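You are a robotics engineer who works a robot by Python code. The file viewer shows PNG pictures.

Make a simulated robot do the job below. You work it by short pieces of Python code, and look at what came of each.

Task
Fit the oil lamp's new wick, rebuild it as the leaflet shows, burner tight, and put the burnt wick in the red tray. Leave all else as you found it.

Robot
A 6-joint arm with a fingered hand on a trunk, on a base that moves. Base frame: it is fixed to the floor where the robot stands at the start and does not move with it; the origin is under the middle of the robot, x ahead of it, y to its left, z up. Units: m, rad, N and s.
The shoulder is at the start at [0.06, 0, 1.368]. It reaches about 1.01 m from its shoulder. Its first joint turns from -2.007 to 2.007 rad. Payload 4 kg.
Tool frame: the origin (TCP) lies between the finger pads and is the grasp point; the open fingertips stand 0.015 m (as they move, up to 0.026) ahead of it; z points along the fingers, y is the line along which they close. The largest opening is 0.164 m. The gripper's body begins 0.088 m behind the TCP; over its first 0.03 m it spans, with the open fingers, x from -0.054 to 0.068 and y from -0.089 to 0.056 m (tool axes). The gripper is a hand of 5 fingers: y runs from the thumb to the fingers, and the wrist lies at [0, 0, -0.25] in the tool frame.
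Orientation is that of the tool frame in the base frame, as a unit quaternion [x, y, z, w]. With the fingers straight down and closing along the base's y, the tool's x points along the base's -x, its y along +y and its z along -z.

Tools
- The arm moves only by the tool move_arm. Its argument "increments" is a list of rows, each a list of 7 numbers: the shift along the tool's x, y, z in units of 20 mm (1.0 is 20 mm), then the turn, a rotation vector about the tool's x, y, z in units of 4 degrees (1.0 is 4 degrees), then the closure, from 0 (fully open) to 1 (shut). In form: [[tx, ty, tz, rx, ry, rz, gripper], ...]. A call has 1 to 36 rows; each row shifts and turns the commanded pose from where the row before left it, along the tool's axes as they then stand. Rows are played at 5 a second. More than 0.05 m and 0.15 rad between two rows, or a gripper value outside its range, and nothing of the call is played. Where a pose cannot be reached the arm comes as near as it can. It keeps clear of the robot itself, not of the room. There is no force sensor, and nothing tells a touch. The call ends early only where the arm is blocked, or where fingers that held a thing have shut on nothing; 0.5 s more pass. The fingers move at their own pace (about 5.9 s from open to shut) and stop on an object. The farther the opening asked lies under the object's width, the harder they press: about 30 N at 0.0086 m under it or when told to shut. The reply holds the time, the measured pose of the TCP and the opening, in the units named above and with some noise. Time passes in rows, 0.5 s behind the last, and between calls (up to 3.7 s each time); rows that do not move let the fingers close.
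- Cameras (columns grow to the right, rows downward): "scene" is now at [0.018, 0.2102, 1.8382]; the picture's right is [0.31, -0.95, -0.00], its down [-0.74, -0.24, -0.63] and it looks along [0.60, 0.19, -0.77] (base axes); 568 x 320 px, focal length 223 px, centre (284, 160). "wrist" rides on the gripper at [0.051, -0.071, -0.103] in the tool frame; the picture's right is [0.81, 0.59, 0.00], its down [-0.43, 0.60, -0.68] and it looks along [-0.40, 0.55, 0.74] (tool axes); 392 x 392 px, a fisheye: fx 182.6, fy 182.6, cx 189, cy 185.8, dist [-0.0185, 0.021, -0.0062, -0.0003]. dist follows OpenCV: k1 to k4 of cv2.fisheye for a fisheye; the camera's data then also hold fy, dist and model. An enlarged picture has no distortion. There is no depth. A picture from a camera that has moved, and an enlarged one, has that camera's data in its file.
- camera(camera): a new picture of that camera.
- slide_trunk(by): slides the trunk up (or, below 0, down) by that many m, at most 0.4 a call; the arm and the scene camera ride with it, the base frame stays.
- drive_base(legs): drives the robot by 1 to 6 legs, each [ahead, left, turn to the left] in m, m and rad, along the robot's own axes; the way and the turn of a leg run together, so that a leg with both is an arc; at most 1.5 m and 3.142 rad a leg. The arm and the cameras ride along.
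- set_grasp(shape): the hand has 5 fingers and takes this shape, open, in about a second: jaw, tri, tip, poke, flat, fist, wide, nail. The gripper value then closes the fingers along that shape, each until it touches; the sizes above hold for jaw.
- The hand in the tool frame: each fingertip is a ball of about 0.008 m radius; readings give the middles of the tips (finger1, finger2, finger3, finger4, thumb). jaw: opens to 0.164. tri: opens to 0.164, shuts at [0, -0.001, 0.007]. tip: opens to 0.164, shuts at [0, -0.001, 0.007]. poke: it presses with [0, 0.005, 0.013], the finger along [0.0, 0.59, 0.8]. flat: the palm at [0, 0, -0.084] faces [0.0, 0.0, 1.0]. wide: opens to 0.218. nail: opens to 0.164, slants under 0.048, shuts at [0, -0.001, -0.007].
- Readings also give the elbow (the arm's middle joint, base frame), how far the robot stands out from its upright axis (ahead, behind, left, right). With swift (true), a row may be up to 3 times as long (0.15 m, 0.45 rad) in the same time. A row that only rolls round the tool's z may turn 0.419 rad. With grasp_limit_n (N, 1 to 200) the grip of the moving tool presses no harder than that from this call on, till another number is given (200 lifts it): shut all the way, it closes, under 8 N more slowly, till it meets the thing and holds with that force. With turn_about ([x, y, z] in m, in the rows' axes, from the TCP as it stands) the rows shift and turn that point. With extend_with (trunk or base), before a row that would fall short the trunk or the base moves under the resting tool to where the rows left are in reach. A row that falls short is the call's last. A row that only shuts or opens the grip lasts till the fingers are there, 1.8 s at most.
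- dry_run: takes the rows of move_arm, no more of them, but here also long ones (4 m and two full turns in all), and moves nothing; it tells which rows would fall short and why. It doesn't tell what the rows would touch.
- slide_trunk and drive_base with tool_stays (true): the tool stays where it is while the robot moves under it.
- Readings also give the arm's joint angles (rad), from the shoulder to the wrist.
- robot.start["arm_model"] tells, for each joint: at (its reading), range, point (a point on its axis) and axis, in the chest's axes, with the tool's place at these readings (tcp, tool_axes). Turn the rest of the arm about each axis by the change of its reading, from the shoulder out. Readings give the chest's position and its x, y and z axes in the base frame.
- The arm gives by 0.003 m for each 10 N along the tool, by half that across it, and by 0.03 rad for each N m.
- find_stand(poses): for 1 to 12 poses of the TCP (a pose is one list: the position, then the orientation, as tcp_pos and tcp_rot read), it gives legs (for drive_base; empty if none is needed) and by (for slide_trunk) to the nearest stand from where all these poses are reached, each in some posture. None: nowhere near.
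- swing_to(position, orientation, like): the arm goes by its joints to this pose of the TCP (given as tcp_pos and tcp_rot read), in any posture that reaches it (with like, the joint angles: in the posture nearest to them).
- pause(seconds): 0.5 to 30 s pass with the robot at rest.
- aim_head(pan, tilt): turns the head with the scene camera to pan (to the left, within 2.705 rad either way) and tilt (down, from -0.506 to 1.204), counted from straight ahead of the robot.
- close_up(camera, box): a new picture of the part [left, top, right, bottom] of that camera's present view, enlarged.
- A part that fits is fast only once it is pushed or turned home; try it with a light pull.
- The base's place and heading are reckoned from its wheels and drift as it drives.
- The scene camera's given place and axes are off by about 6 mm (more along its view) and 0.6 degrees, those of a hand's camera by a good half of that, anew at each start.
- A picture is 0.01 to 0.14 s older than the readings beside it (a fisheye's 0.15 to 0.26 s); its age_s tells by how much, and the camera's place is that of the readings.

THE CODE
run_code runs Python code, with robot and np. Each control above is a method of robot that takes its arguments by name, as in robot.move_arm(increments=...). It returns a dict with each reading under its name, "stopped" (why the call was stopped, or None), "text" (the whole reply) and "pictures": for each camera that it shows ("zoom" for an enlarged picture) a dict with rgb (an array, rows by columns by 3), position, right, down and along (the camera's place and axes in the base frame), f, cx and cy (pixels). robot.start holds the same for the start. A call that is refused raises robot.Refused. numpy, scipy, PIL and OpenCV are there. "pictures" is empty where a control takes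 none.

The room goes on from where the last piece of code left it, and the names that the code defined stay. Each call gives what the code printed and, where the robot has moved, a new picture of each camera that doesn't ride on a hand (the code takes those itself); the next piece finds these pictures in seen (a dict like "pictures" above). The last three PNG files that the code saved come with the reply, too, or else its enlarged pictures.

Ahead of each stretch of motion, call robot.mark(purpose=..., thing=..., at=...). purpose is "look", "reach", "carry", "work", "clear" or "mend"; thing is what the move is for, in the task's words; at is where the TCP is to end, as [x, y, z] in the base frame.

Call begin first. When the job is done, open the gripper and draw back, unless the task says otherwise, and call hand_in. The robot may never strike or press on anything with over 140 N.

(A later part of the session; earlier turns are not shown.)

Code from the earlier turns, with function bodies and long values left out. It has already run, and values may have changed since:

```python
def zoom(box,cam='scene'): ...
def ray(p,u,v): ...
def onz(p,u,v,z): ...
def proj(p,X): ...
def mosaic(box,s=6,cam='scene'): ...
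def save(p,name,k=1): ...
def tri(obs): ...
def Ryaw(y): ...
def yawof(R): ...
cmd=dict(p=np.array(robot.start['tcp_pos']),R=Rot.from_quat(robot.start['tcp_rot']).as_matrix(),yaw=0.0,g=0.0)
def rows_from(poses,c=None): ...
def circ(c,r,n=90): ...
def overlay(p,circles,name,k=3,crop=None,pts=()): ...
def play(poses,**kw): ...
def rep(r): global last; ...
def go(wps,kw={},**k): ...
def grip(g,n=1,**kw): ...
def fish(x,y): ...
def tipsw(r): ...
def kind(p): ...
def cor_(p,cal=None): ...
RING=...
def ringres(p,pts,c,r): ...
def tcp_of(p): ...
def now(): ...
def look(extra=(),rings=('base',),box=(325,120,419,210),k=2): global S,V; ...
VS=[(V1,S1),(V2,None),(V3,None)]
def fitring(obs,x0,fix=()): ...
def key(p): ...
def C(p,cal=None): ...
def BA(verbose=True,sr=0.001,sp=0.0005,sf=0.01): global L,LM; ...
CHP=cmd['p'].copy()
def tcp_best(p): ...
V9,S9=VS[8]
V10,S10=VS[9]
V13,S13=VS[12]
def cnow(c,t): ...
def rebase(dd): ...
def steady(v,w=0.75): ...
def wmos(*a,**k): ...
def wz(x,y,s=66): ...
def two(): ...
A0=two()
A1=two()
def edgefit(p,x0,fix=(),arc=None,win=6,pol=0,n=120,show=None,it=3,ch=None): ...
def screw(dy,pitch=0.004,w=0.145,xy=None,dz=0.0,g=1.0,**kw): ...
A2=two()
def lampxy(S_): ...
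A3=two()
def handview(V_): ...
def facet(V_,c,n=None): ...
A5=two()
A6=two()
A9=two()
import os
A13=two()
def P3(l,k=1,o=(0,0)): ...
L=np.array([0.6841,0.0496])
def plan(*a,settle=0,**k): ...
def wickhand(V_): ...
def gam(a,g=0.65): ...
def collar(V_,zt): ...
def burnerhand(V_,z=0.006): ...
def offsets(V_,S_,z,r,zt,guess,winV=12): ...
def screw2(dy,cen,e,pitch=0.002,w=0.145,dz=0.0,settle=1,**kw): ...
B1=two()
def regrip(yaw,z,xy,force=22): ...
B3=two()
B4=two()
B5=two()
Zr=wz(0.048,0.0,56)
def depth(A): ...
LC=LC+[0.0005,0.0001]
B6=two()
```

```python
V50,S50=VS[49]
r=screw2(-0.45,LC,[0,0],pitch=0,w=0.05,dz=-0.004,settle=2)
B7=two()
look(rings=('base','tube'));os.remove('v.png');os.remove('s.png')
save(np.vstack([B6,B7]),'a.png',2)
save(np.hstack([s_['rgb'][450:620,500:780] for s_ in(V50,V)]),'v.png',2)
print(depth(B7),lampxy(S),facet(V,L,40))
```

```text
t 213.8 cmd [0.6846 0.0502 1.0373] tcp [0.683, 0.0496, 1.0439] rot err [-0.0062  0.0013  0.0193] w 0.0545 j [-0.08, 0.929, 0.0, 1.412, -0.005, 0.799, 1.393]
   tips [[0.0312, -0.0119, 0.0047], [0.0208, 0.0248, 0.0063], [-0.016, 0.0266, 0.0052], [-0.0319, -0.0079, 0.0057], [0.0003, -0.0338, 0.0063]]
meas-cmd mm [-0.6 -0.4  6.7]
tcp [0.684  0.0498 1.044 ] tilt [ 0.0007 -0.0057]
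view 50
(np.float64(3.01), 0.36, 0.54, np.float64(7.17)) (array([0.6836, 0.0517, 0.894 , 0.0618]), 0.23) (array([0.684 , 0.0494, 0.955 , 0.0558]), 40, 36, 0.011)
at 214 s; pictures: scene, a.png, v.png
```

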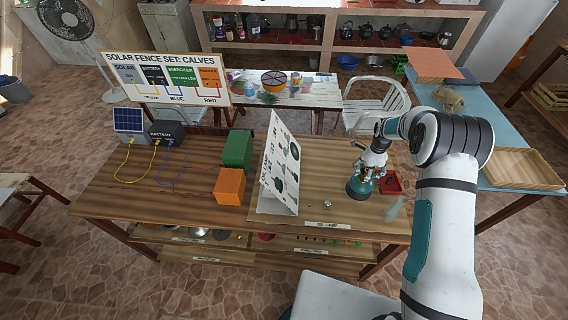

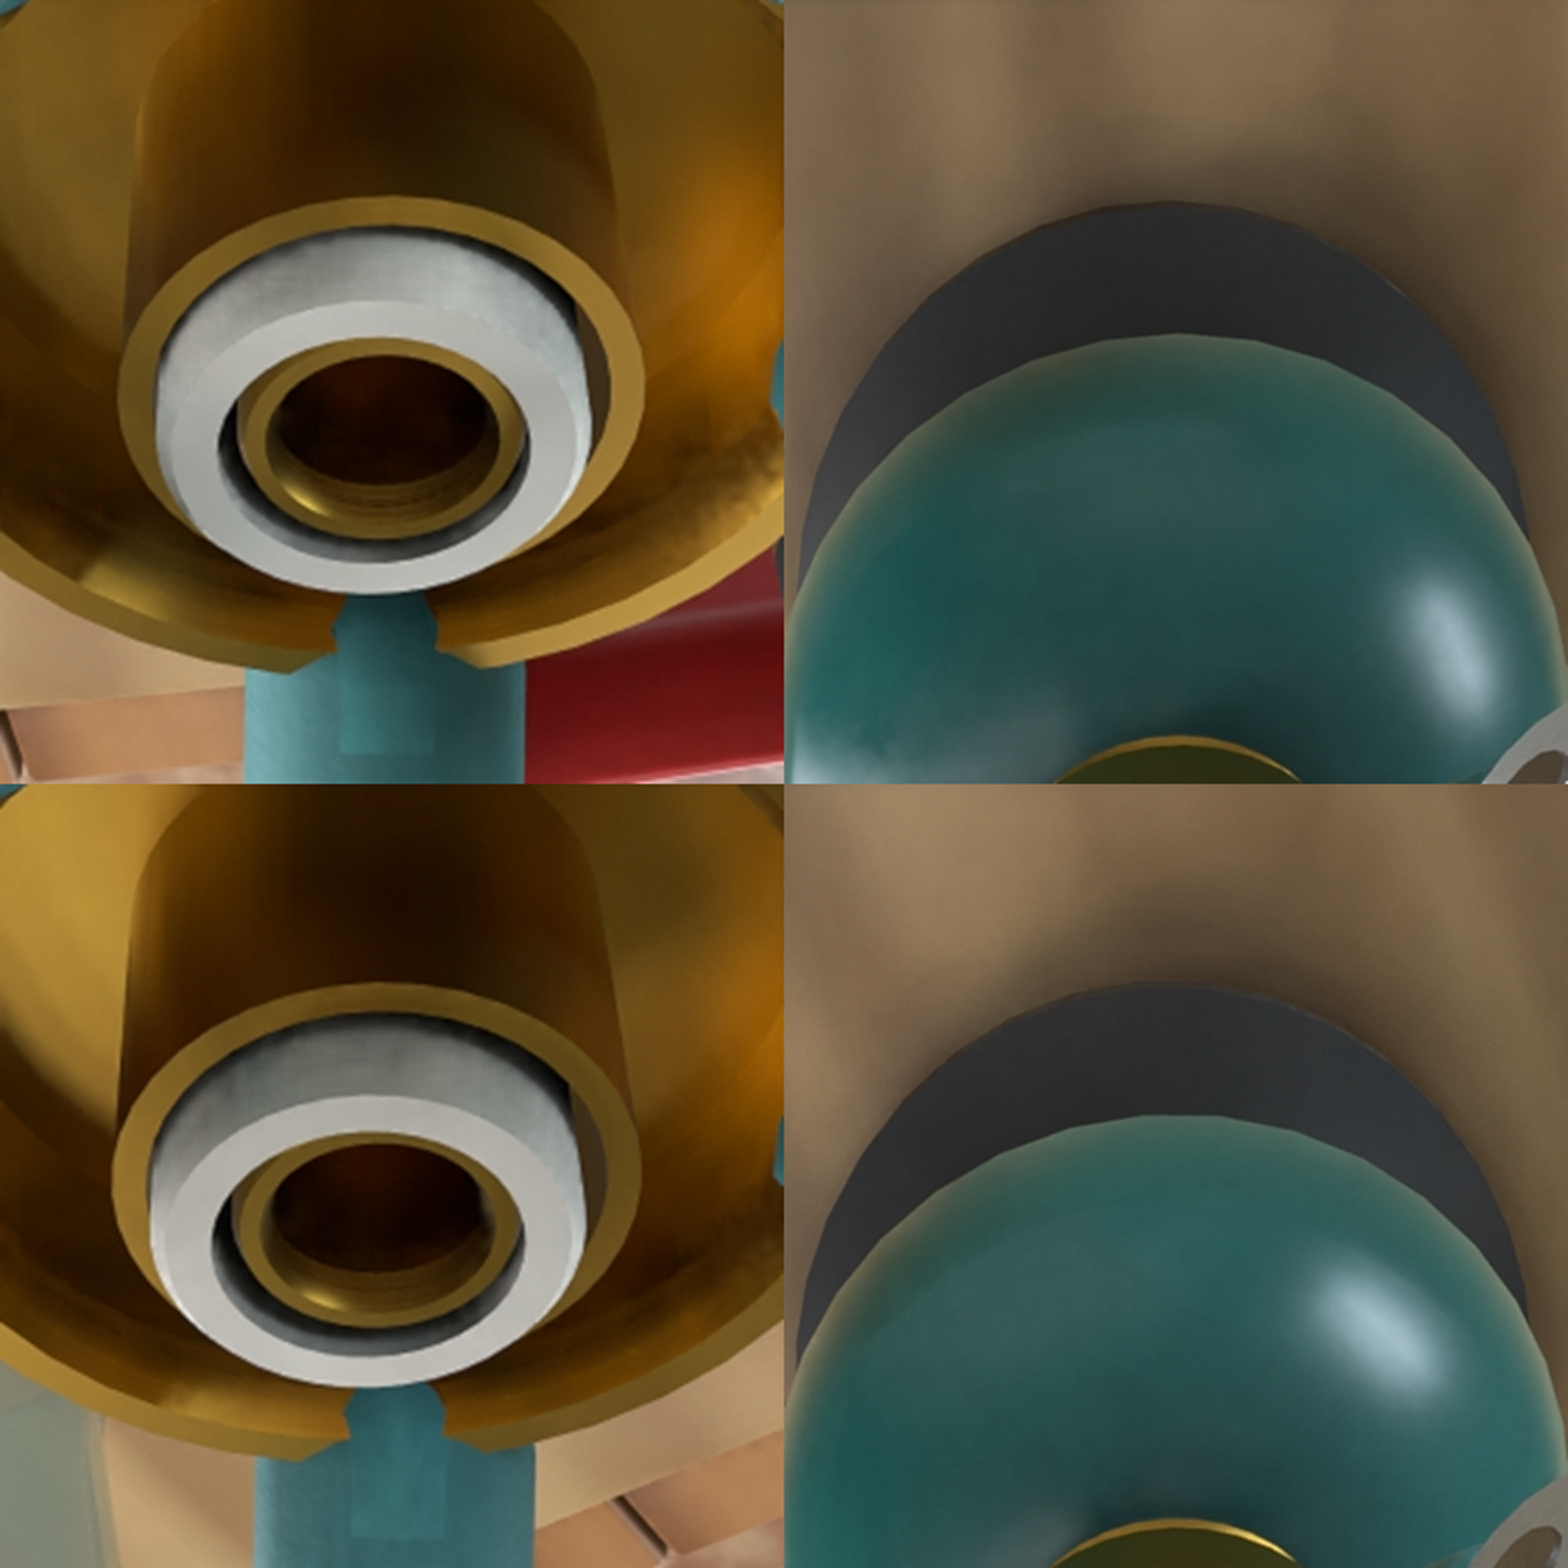

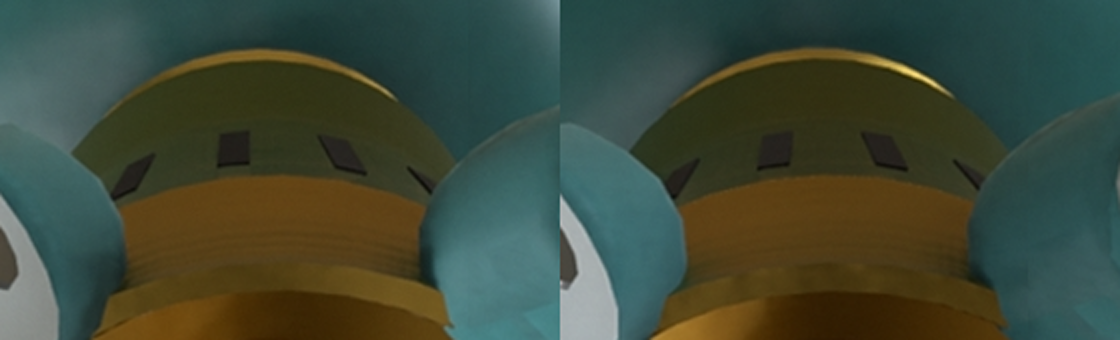

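```python
V51,S51=VS[50]
r=screw2(-0.12,LC,[0,0],pitch=0,w=0.03,dz=-0.002,settle=2)
B8=two()
look(rings=('base','tube'));os.remove('v.png');os.remove('s.png')
save(np.vstack([B7,B8]),'a.png',2)
save(np.hstack([s_['rgb'][450:620,500:780] for s_ in(V51,V)]),'v.png',2)
print(depth(B8),lampxy(S),facet(V,L,40))
```

```text
t 215.3 cmd [0.6846 0.0502 1.0353] tcp [0.6835, 0.05, 1.0437] rot err [-0.0039 -0.0022  0.0246] w 0.0545 j [-0.08, 0.93, 0.0, 1.41, -0.005, 0.799, 1.508]
   tips [[0.0313, -0.0099, 0.0049], [0.0185, 0.0262, 0.0061], [-0.0189, 0.0257, 0.0045], [-0.0315, -0.0096, 0.0059], [0.0003, -0.0338, 0.0063]]
meas-cmd mm [ 0.1 -0.5  8.1]
tcp [0.6847 0.0497 1.0434] tilt [ 0.0033 -0.0029]
view 51
(np.float64(3.02), 0.34, 0.52, np.float64(7.17)) (array([0.6839, 0.0522, 0.894 , 0.0618]), 0.24) (array([0.6842, 0.0496, 0.955 , 0.0557]), 40, 34, 0.002)
at 215 s; pictures: scene, a.png, v.png
```

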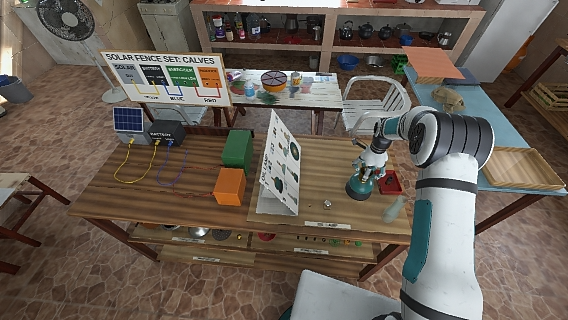

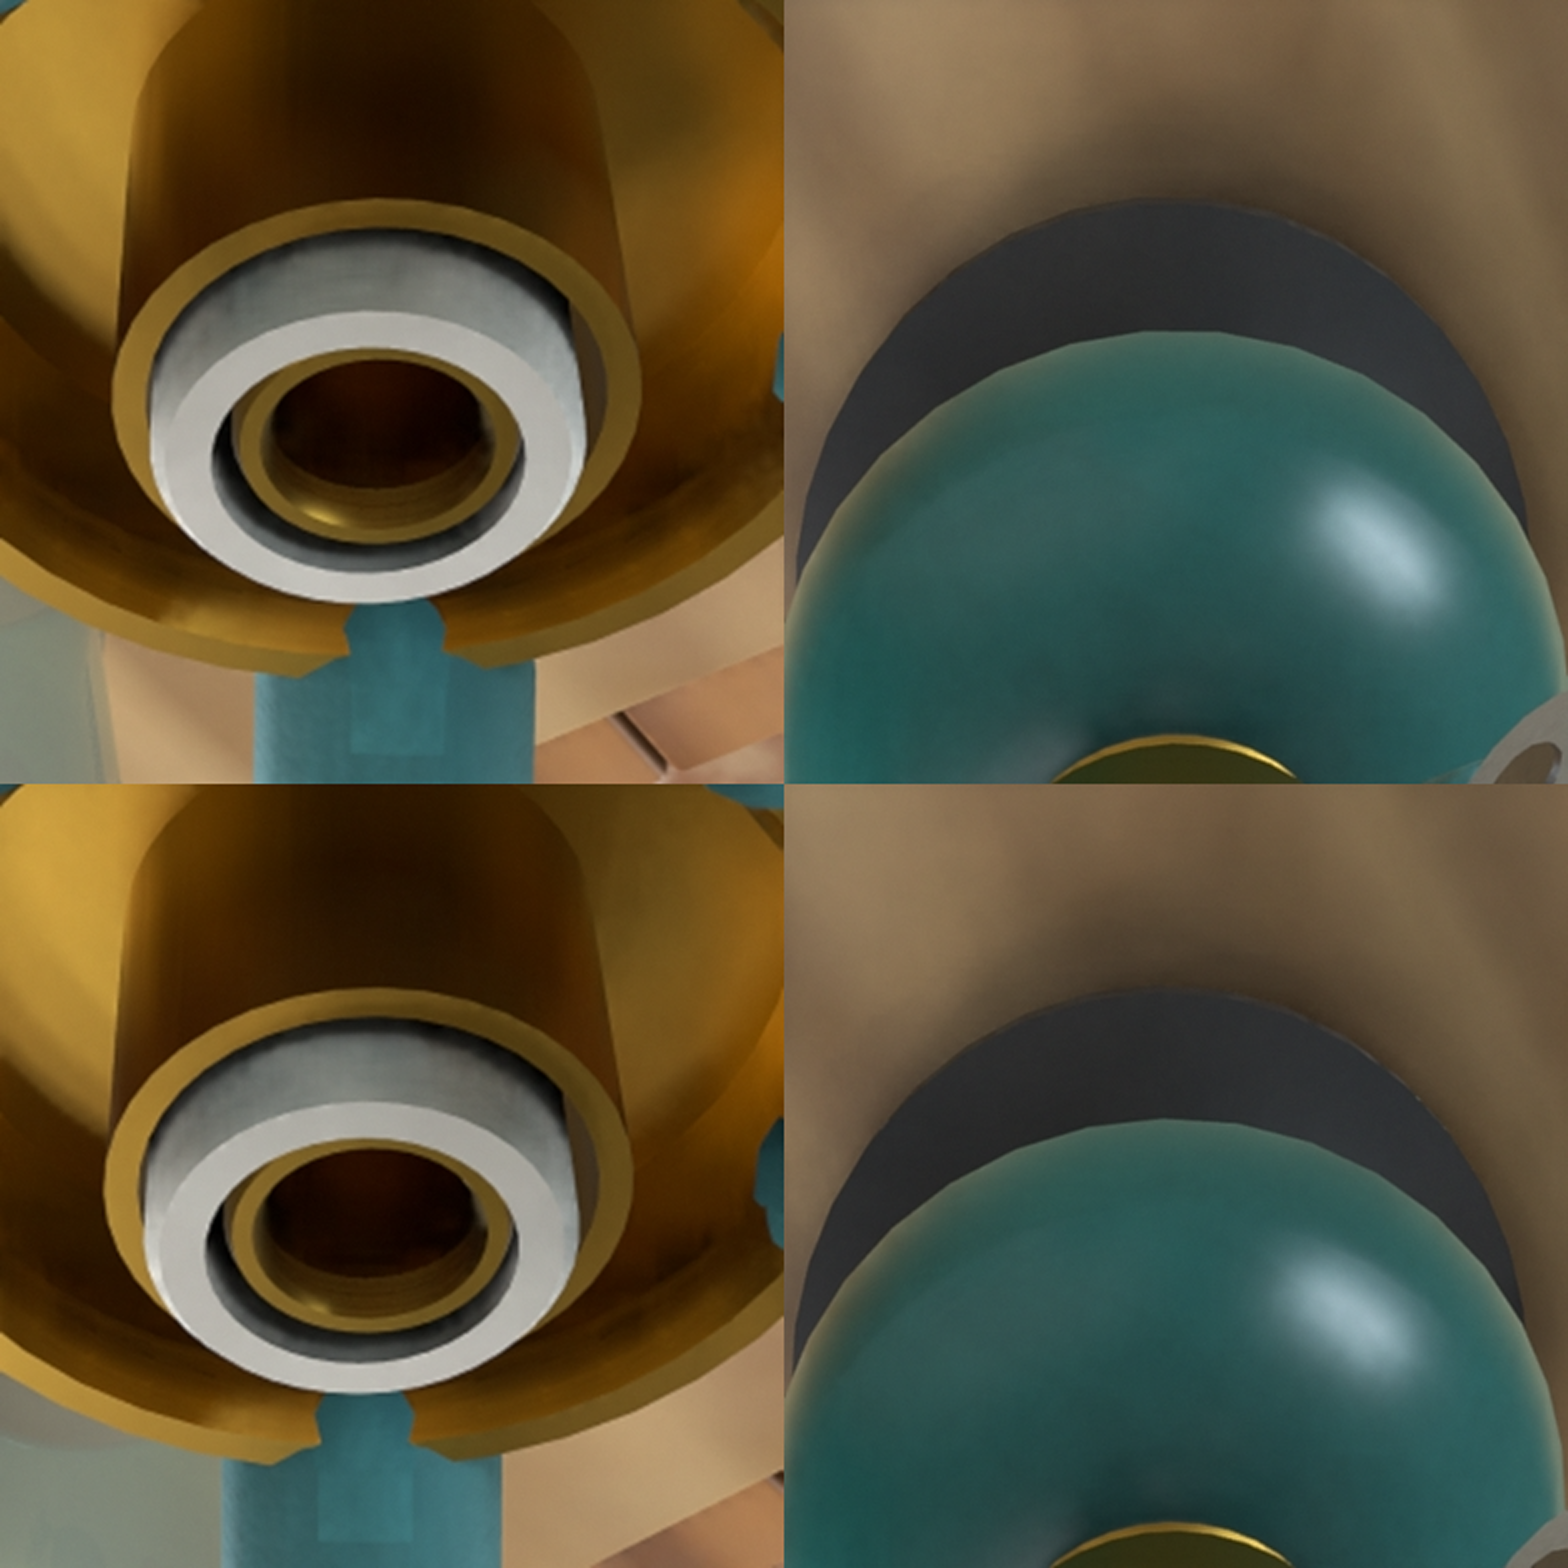

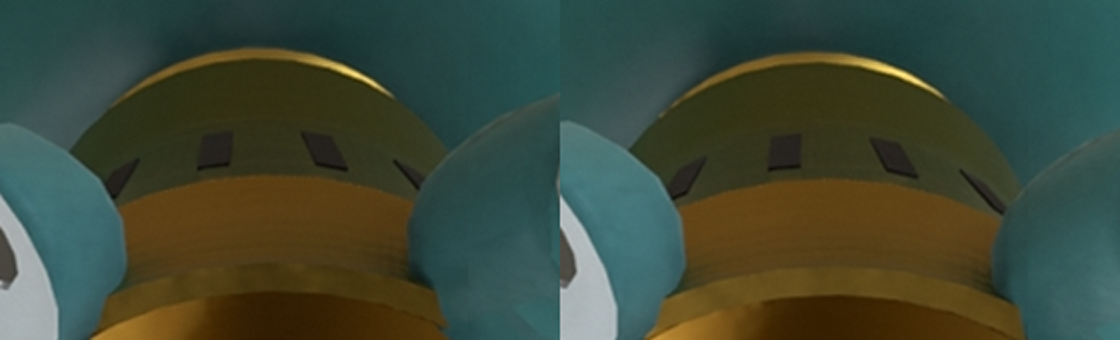

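```python
robot.mark(purpose='clear',thing='burner',at=[float(L[0]),float(L[1]),1.044])
p=cmd['p']+[0,0,0.005]
r=play([(p,cmd['yaw'],1.0),(p,cmd['yaw'],0.55)])
B9=two()
look(rings=('base','tube','gal'));V53,S53=V,S
print(depth(B9),lampxy(S),facet(V,L,40))
```

```text
t 217.5 cmd [0.6846 0.0502 1.0403] tcp [0.6838, 0.0517, 1.043] rot err [-0.006  -0.0004  0.0005] w 0.0743 j [-0.08, 0.925, 0.0, 1.419, -0.005, 0.796, 1.531]
   tips [[0.0437, -0.0147, 0.0077], [0.026, 0.0373, 0.0076], [-0.0257, 0.0366, 0.0078], [-0.0427, -0.0137, 0.0062], [0.0003, -0.0454, 0.0071]]
meas-cmd mm [-0.8  0.2  3.2]
tcp [0.6838 0.0504 1.0435] tilt [ 0.0014 -0.0056]
view 52
(np.float64(2.99), 0.35, 0.61, np.float64(7.19)) (array([0.6838, 0.0521, 0.894 , 0.0618]), 0.22) (array([0.6839, 0.0514, 0.955 , 0.0553]), 40, 33, 0.002)
at 218 s; pictures: scene, v.png, s.png
```

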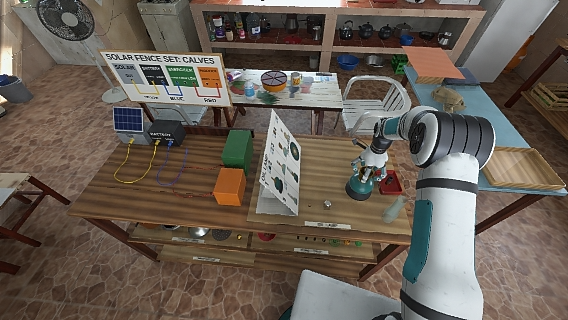

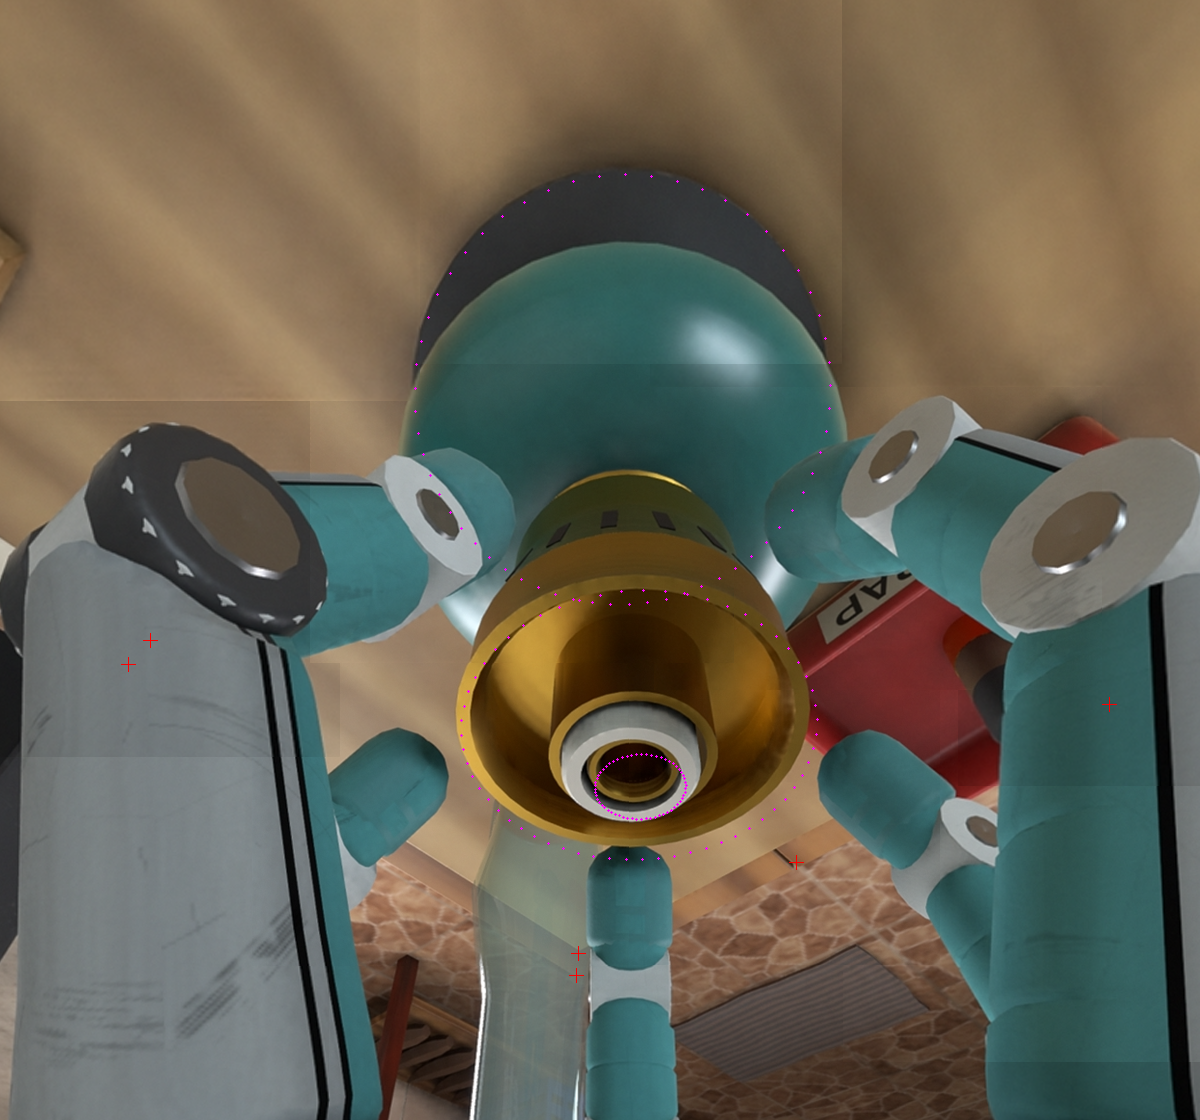

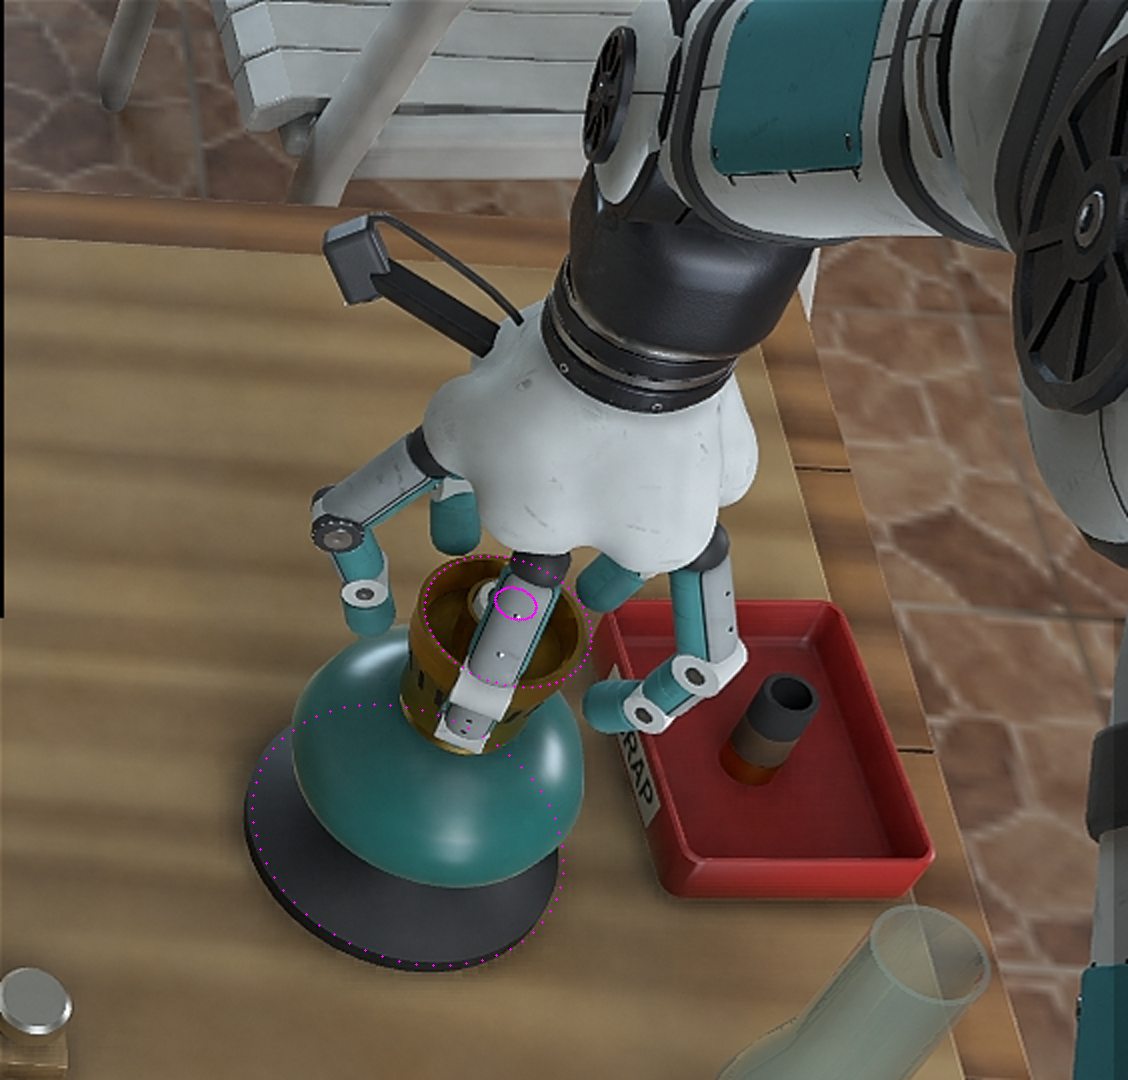

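```python
L=np.array([0.6838,0.0516])
rebase([-0.0008,0.0001,0.0031])
Y=-2.513;B=np.array([0.5464,0.1798])
robot.mark(purpose='reach',thing='flame spreader',at=[0.5464,0.1798,0.927])
r=go([[*cmd['p'][:2],1.115],[0.60,0.13,1.10],[*B,1.02],[*B,0.9272]],yaw=Y,g=0.73,v=0.028,a=0.005,blend=[0.03,0.05,0.05],yspan=(0.15,0.8),gspan=(0.3,0.75),settle=1)
look(rings=('base',),box=(285,165,379,225));V54,S54=V,S
def sprhand(V_):
    h=handview(V_);a=edgefit(h,[0.0,0.001,0.002,0.0119],fix=(2,),win=8,it=4,arc=[(-70,70)]);a2=edgefit(h,a[0],fix=(3,),win=2.5,it=2,arc=[(-100,100)]);print('spreader',a[0]*1000,a[1],a2[0]*1000,a2[1]);return a[0]
for v_ in(V9,V10,V13,V54):sprhand(v_)
save(np.hstack([v_['rgb'][600:830,530:750] for v_ in(V10,V13,V54)]),'a.png',2)
```

```text
t 221.5 cmd [0.5464 0.1798 0.9272] tcp [0.5451, 0.1802, 0.9279] rot err [-0.0012  0.0038  0.0016] w 0.0446 j [-0.354, 0.981, 0.0, 1.737, 0.0, 0.424, 1.297]
   tips [[0.0283, -0.0083, 0.0062], [0.0165, 0.0244, 0.0064], [-0.0171, 0.0231, 0.0054], [-0.0277, -0.0091, 0.0061], [-0.0006, -0.0304, 0.0071]]
meas-cmd mm [-0.6  0.8  0.9]
tcp [0.5462 0.18   0.9275] tilt [-0.0032 -0.0023]
view 53
spreader [-0.2121  0.7251  2.     11.9878] 2.84 [-0.0779  1.0986  1.4974 11.9878] 0.75
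spreader [-0.3431  0.9008  2.     12.0096] 2.65 [-0.1188  1.4384  1.2686 12.0096] 0.53
spreader [-0.4985  1.4227  2.     12.0334] 1.53 [-0.5147  1.3964  2.0475 12.0334] 0.36
spreader [ 0.8579 -0.753   2.     11.7354] 1.17 [ 0.7414 -0.8511  2.1971 11.7354] 0.42
at 222 s; pictures: scene, v.png, s.png, a.png
```

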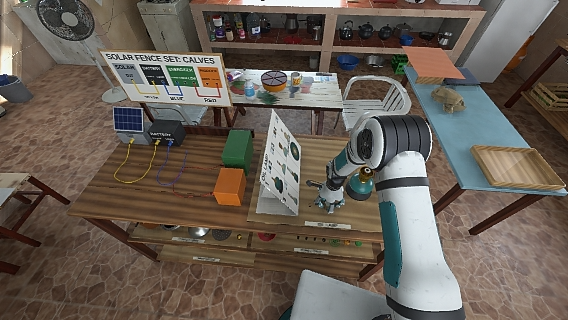

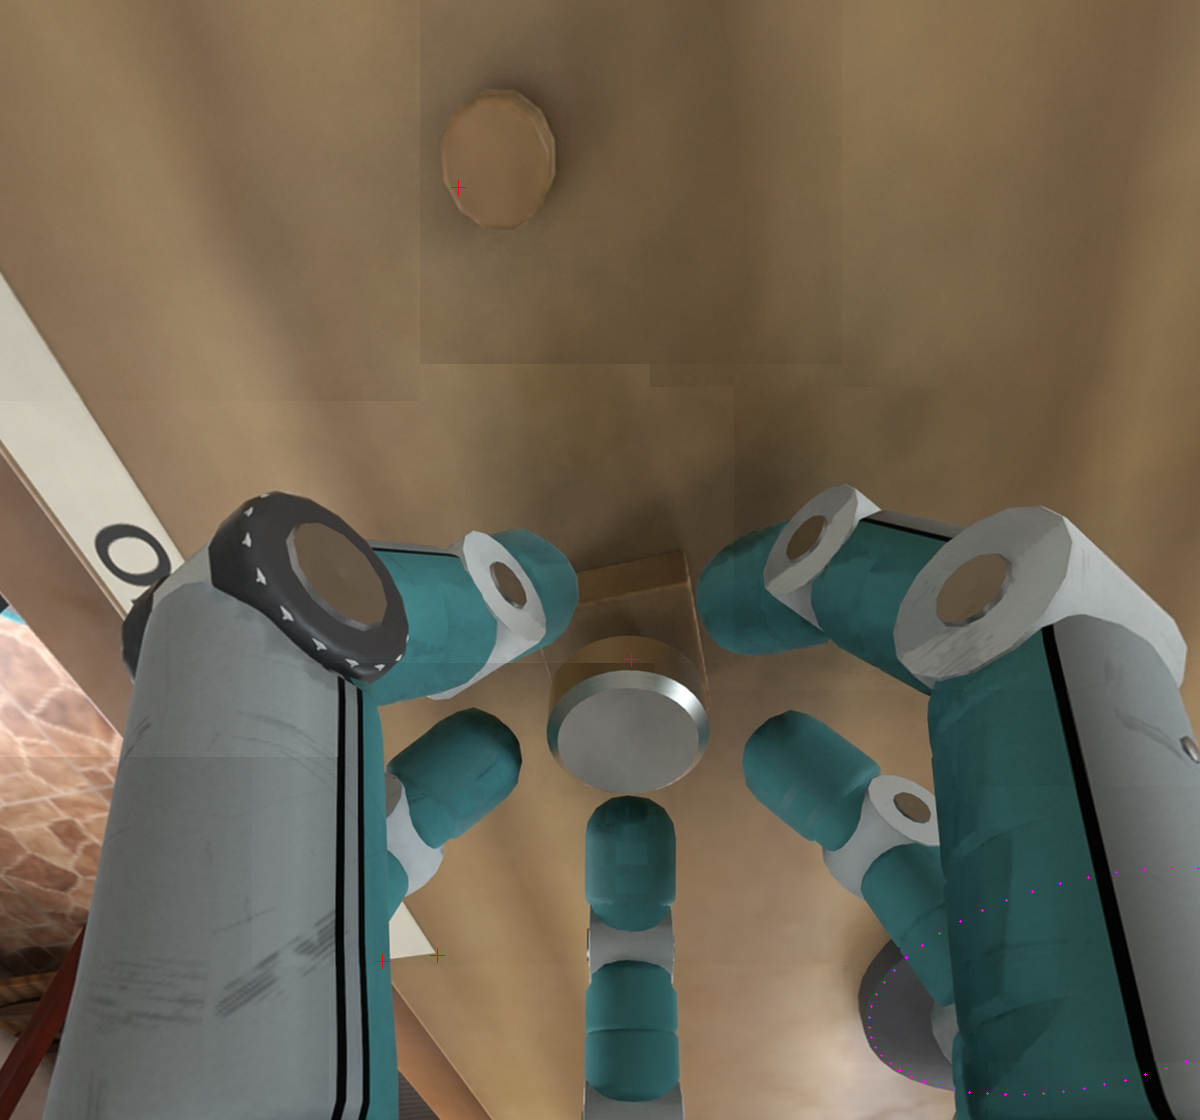

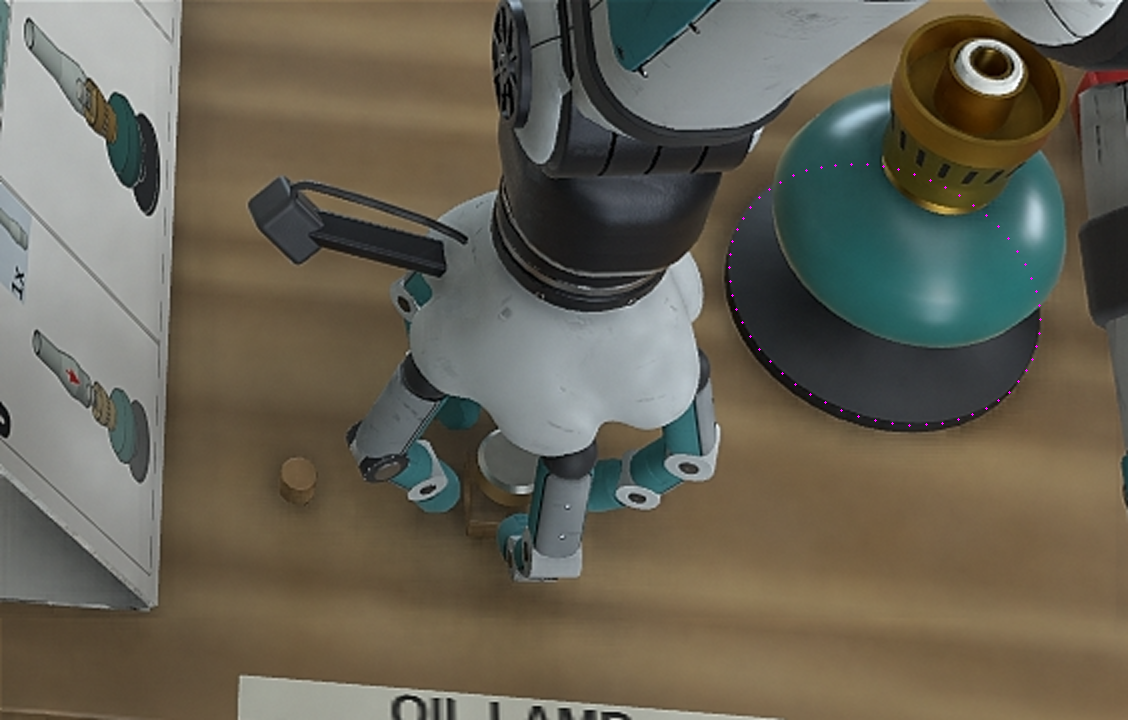

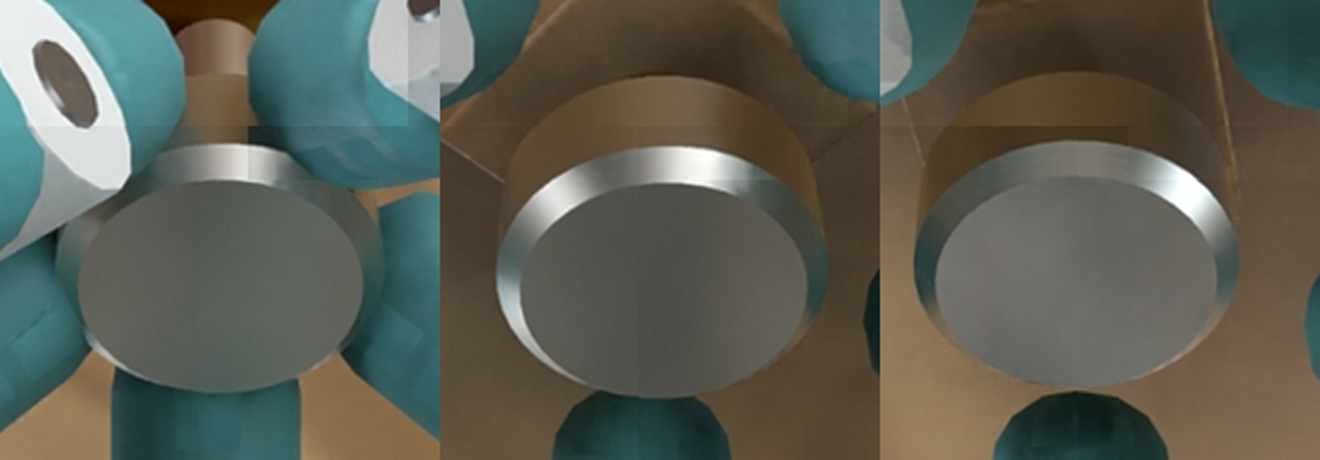

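```python
p=cmd['p']+[-0.0014,0,-0.0008]
r=play([(p,Y,0.75),(p,Y,1.0),(p,Y,1.0)],grasp_limit_n=15)
assert 0.018<r['grip_width']<0.03
robot.mark(purpose='carry',thing='flame spreader',at=[float(L[0]),float(L[1]),1.072])
r=go([[*p[:2],1.04],[0.62,0.11,1.135],[*L,1.13],[*L,1.094]],v=0.03,a=0.004,blend=[0.06,0.05,0.025],settle=2)
look(rings=('base','tube'));V55,S55=V,S;os.remove('s.png');os.remove('v.png')
sprhand(V)
overlay(C(V55),[([*L,1.0553],0.0072),([*L,1.0605],0.005),([*L,1.096],0.0119),([*L,1.045],0.0295)],'a.png',3,(490,400,790,820))
overlay(C(S55),[([*L,1.0553],0.0072),([*L,1.0605],0.005),([*L,1.096],0.0119),([*L,1.045],0.0295)],'b.png',8,(200,220,330,350))
```

```text
t 223.5 cmd [0.545  0.1798 0.9264] tcp [0.5443, 0.1804, 0.9268] rot err [-0.0012  0.0038  0.0016] w 0.0237 j [-0.353, 0.983, 0.0, 1.738, 0.0, 0.421, 1.295]
   tips [[0.0175, -0.0067, 0.0062], [0.0114, 0.016, 0.0064], [-0.0104, 0.0149, 0.0061], [-0.017, -0.0058, 0.006], [-0.0005, -0.0178, 0.0062]]
t 228.1 cmd [0.6838 0.0516 1.094 ] tcp [0.6837, 0.0511, 1.0957] rot err [-0.0013 -0.0025  0.0016] w 0.0238 j [-0.082, 0.834, 0.0, 1.433, 0.0, 0.869, 1.023]
   tips [[0.0175, -0.0067, 0.0062], [0.0114, 0.016, 0.0064], [-0.0104, 0.0149, 0.0061], [-0.0169, -0.0048, 0.0064], [-0.0005, -0.0178, 0.0062]]
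meas-cmd mm [0.2 0.  1.5]
tcp [0.6839 0.0516 1.0944] tilt [0.0013 0.0017]
view 54
spreader [ 0.542   2.8201  2.     12.2067] 2.0 [ 0.8015  3.1558  1.4654 12.2067] 0.42
at 228 s; pictures: scene, a.png, b.png
```

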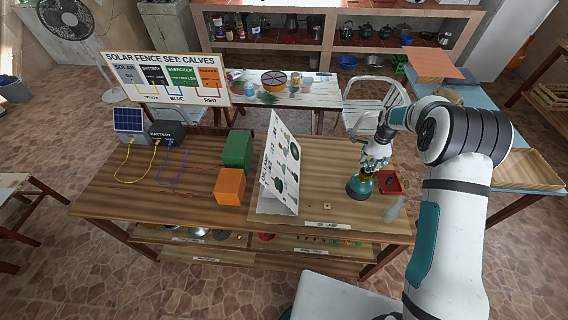

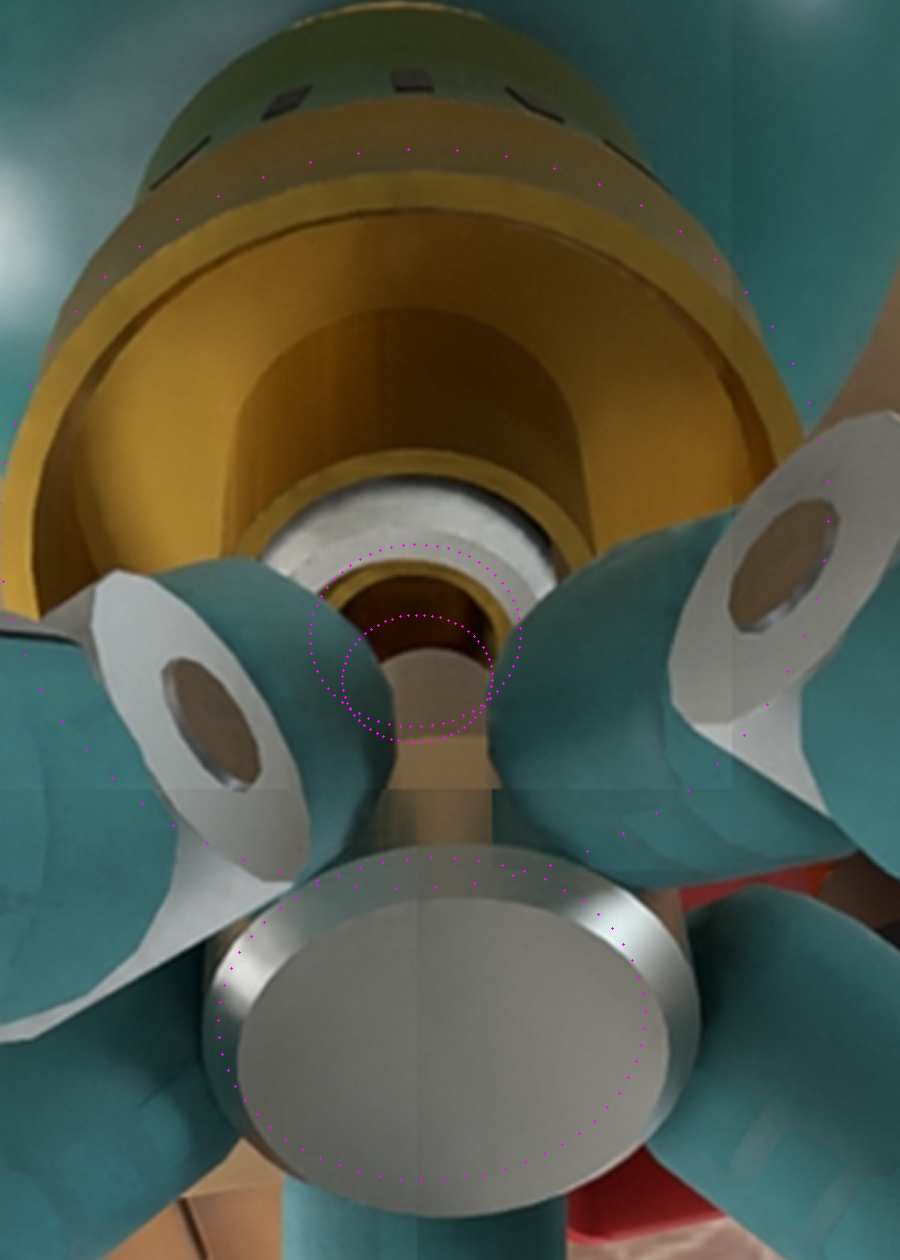

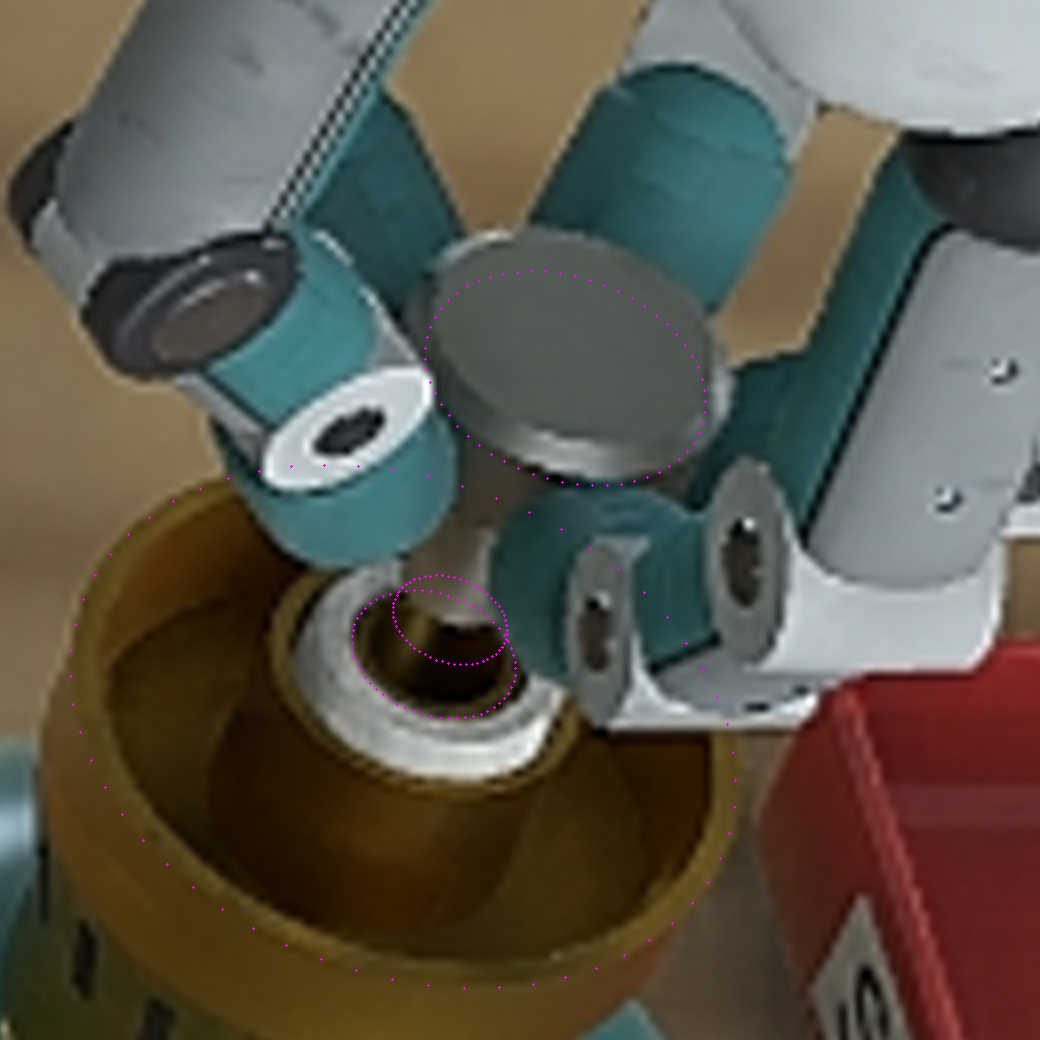

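```python
import inspect
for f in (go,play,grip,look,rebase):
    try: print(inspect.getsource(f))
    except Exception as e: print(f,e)
print(cmd, L, Y, CHP, RING)
look(rings=('gal','tube'))
```

```text
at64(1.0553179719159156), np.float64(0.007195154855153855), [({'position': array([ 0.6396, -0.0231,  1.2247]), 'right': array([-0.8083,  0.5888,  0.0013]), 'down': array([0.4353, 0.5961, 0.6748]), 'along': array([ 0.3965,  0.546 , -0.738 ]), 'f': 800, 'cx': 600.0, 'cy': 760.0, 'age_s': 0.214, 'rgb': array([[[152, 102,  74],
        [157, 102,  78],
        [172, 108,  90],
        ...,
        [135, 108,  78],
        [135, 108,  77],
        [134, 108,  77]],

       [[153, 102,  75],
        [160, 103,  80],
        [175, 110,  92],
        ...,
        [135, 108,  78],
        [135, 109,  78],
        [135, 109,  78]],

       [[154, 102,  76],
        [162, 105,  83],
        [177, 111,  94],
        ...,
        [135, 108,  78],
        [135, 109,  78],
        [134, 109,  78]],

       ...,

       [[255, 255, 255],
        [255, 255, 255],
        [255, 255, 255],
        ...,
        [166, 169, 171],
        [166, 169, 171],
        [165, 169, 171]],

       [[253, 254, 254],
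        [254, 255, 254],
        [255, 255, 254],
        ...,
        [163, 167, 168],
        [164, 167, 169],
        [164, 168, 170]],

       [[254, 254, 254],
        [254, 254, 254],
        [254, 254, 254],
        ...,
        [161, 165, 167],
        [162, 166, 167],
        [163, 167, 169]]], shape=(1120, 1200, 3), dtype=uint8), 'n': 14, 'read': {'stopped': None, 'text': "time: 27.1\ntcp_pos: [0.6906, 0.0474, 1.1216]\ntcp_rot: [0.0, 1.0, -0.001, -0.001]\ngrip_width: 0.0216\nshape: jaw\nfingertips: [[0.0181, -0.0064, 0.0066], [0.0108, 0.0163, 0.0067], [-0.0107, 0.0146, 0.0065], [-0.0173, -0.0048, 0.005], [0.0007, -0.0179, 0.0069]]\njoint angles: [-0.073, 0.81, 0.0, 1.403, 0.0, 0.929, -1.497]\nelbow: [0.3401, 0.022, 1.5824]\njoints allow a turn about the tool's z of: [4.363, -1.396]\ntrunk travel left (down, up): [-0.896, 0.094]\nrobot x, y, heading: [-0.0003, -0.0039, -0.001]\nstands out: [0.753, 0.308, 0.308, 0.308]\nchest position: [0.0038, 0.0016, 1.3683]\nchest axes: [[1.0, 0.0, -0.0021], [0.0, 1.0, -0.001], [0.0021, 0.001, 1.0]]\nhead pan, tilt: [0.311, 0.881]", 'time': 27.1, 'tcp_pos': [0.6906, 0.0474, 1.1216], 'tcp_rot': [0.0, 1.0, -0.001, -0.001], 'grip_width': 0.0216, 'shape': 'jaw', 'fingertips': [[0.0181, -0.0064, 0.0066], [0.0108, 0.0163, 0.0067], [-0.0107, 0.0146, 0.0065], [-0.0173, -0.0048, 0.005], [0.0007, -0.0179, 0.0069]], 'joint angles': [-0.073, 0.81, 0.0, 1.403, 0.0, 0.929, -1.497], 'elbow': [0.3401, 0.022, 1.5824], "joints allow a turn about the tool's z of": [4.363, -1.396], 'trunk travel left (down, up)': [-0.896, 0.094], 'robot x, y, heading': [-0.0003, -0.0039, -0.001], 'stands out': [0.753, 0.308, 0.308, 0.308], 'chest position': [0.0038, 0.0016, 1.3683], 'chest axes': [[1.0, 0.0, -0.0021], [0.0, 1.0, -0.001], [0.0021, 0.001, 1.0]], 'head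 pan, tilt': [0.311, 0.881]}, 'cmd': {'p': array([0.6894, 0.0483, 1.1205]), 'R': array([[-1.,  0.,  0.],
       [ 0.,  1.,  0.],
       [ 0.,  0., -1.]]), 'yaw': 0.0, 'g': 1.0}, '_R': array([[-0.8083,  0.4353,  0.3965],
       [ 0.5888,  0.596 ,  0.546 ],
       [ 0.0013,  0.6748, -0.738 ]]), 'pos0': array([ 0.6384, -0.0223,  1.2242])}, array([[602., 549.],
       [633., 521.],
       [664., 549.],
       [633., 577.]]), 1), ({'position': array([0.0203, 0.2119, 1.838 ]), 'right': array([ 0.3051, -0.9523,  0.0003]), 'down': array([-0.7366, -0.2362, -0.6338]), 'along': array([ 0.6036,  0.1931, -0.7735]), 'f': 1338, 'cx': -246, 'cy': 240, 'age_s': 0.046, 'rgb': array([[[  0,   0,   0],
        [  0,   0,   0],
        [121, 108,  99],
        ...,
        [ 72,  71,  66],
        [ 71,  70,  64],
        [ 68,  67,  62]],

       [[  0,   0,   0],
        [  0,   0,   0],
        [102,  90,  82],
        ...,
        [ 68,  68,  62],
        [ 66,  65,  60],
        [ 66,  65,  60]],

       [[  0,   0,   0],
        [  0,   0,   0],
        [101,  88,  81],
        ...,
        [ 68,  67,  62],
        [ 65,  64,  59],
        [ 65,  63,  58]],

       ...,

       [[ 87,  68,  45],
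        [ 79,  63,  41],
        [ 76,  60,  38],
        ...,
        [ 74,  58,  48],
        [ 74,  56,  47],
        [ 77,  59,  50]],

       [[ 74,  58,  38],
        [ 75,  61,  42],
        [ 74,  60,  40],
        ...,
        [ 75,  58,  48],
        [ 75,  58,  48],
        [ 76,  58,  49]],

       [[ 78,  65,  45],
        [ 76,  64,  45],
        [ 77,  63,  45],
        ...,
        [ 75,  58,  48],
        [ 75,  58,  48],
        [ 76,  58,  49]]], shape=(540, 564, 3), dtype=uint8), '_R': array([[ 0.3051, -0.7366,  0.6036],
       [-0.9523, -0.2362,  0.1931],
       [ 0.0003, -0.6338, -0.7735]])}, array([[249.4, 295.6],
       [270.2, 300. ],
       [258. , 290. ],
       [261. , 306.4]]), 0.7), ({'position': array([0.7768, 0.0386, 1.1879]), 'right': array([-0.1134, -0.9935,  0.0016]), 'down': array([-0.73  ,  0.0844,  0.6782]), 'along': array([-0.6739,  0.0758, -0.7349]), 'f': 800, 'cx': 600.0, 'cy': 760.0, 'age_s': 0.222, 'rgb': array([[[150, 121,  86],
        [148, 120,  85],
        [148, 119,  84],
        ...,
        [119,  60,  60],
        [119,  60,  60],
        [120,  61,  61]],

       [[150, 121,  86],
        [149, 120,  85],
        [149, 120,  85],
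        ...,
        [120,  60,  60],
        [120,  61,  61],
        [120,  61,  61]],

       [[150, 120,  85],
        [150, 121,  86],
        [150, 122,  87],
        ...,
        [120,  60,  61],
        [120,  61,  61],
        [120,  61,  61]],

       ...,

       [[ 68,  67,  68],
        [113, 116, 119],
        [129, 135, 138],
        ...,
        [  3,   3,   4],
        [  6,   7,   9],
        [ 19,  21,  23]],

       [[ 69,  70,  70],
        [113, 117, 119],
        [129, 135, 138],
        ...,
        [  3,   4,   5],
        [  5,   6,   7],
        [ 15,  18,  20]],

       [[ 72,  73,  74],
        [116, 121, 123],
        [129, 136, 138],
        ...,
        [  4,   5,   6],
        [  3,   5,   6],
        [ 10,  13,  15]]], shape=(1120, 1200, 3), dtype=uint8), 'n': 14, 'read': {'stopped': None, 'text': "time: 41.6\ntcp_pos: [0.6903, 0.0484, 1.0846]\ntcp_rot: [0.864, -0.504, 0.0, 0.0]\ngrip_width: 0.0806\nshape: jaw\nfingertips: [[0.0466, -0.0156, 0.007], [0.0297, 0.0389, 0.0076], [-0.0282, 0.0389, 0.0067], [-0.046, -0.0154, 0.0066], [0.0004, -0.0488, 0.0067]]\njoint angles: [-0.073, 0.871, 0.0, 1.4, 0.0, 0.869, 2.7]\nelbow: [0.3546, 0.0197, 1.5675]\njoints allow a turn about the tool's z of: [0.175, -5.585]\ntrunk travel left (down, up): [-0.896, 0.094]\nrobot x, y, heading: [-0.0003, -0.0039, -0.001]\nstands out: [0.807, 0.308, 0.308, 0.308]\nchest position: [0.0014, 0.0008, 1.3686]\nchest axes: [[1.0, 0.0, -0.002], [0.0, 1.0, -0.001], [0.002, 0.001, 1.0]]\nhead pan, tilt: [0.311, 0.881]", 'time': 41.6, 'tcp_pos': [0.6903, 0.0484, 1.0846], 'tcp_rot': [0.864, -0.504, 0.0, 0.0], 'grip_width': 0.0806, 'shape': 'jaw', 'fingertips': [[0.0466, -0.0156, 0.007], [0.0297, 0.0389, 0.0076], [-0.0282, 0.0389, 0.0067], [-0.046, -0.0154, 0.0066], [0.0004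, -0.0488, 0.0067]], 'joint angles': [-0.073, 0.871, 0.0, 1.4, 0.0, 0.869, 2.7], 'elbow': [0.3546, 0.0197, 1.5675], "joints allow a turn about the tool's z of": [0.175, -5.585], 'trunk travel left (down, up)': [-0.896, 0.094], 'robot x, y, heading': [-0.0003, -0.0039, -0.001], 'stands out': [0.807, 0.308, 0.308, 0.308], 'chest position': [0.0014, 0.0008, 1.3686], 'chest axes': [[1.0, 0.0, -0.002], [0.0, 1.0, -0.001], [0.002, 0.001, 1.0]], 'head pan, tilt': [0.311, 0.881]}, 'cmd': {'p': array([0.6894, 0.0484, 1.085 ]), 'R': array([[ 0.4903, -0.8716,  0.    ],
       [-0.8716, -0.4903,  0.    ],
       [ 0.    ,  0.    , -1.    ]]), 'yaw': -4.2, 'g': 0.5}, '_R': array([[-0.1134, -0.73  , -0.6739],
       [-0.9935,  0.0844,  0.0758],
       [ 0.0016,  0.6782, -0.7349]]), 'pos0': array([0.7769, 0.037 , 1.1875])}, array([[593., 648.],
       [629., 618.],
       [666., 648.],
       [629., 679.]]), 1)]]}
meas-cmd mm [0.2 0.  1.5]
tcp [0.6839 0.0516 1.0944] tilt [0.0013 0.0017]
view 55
at 228 s; pictures: v.png, s.png
```

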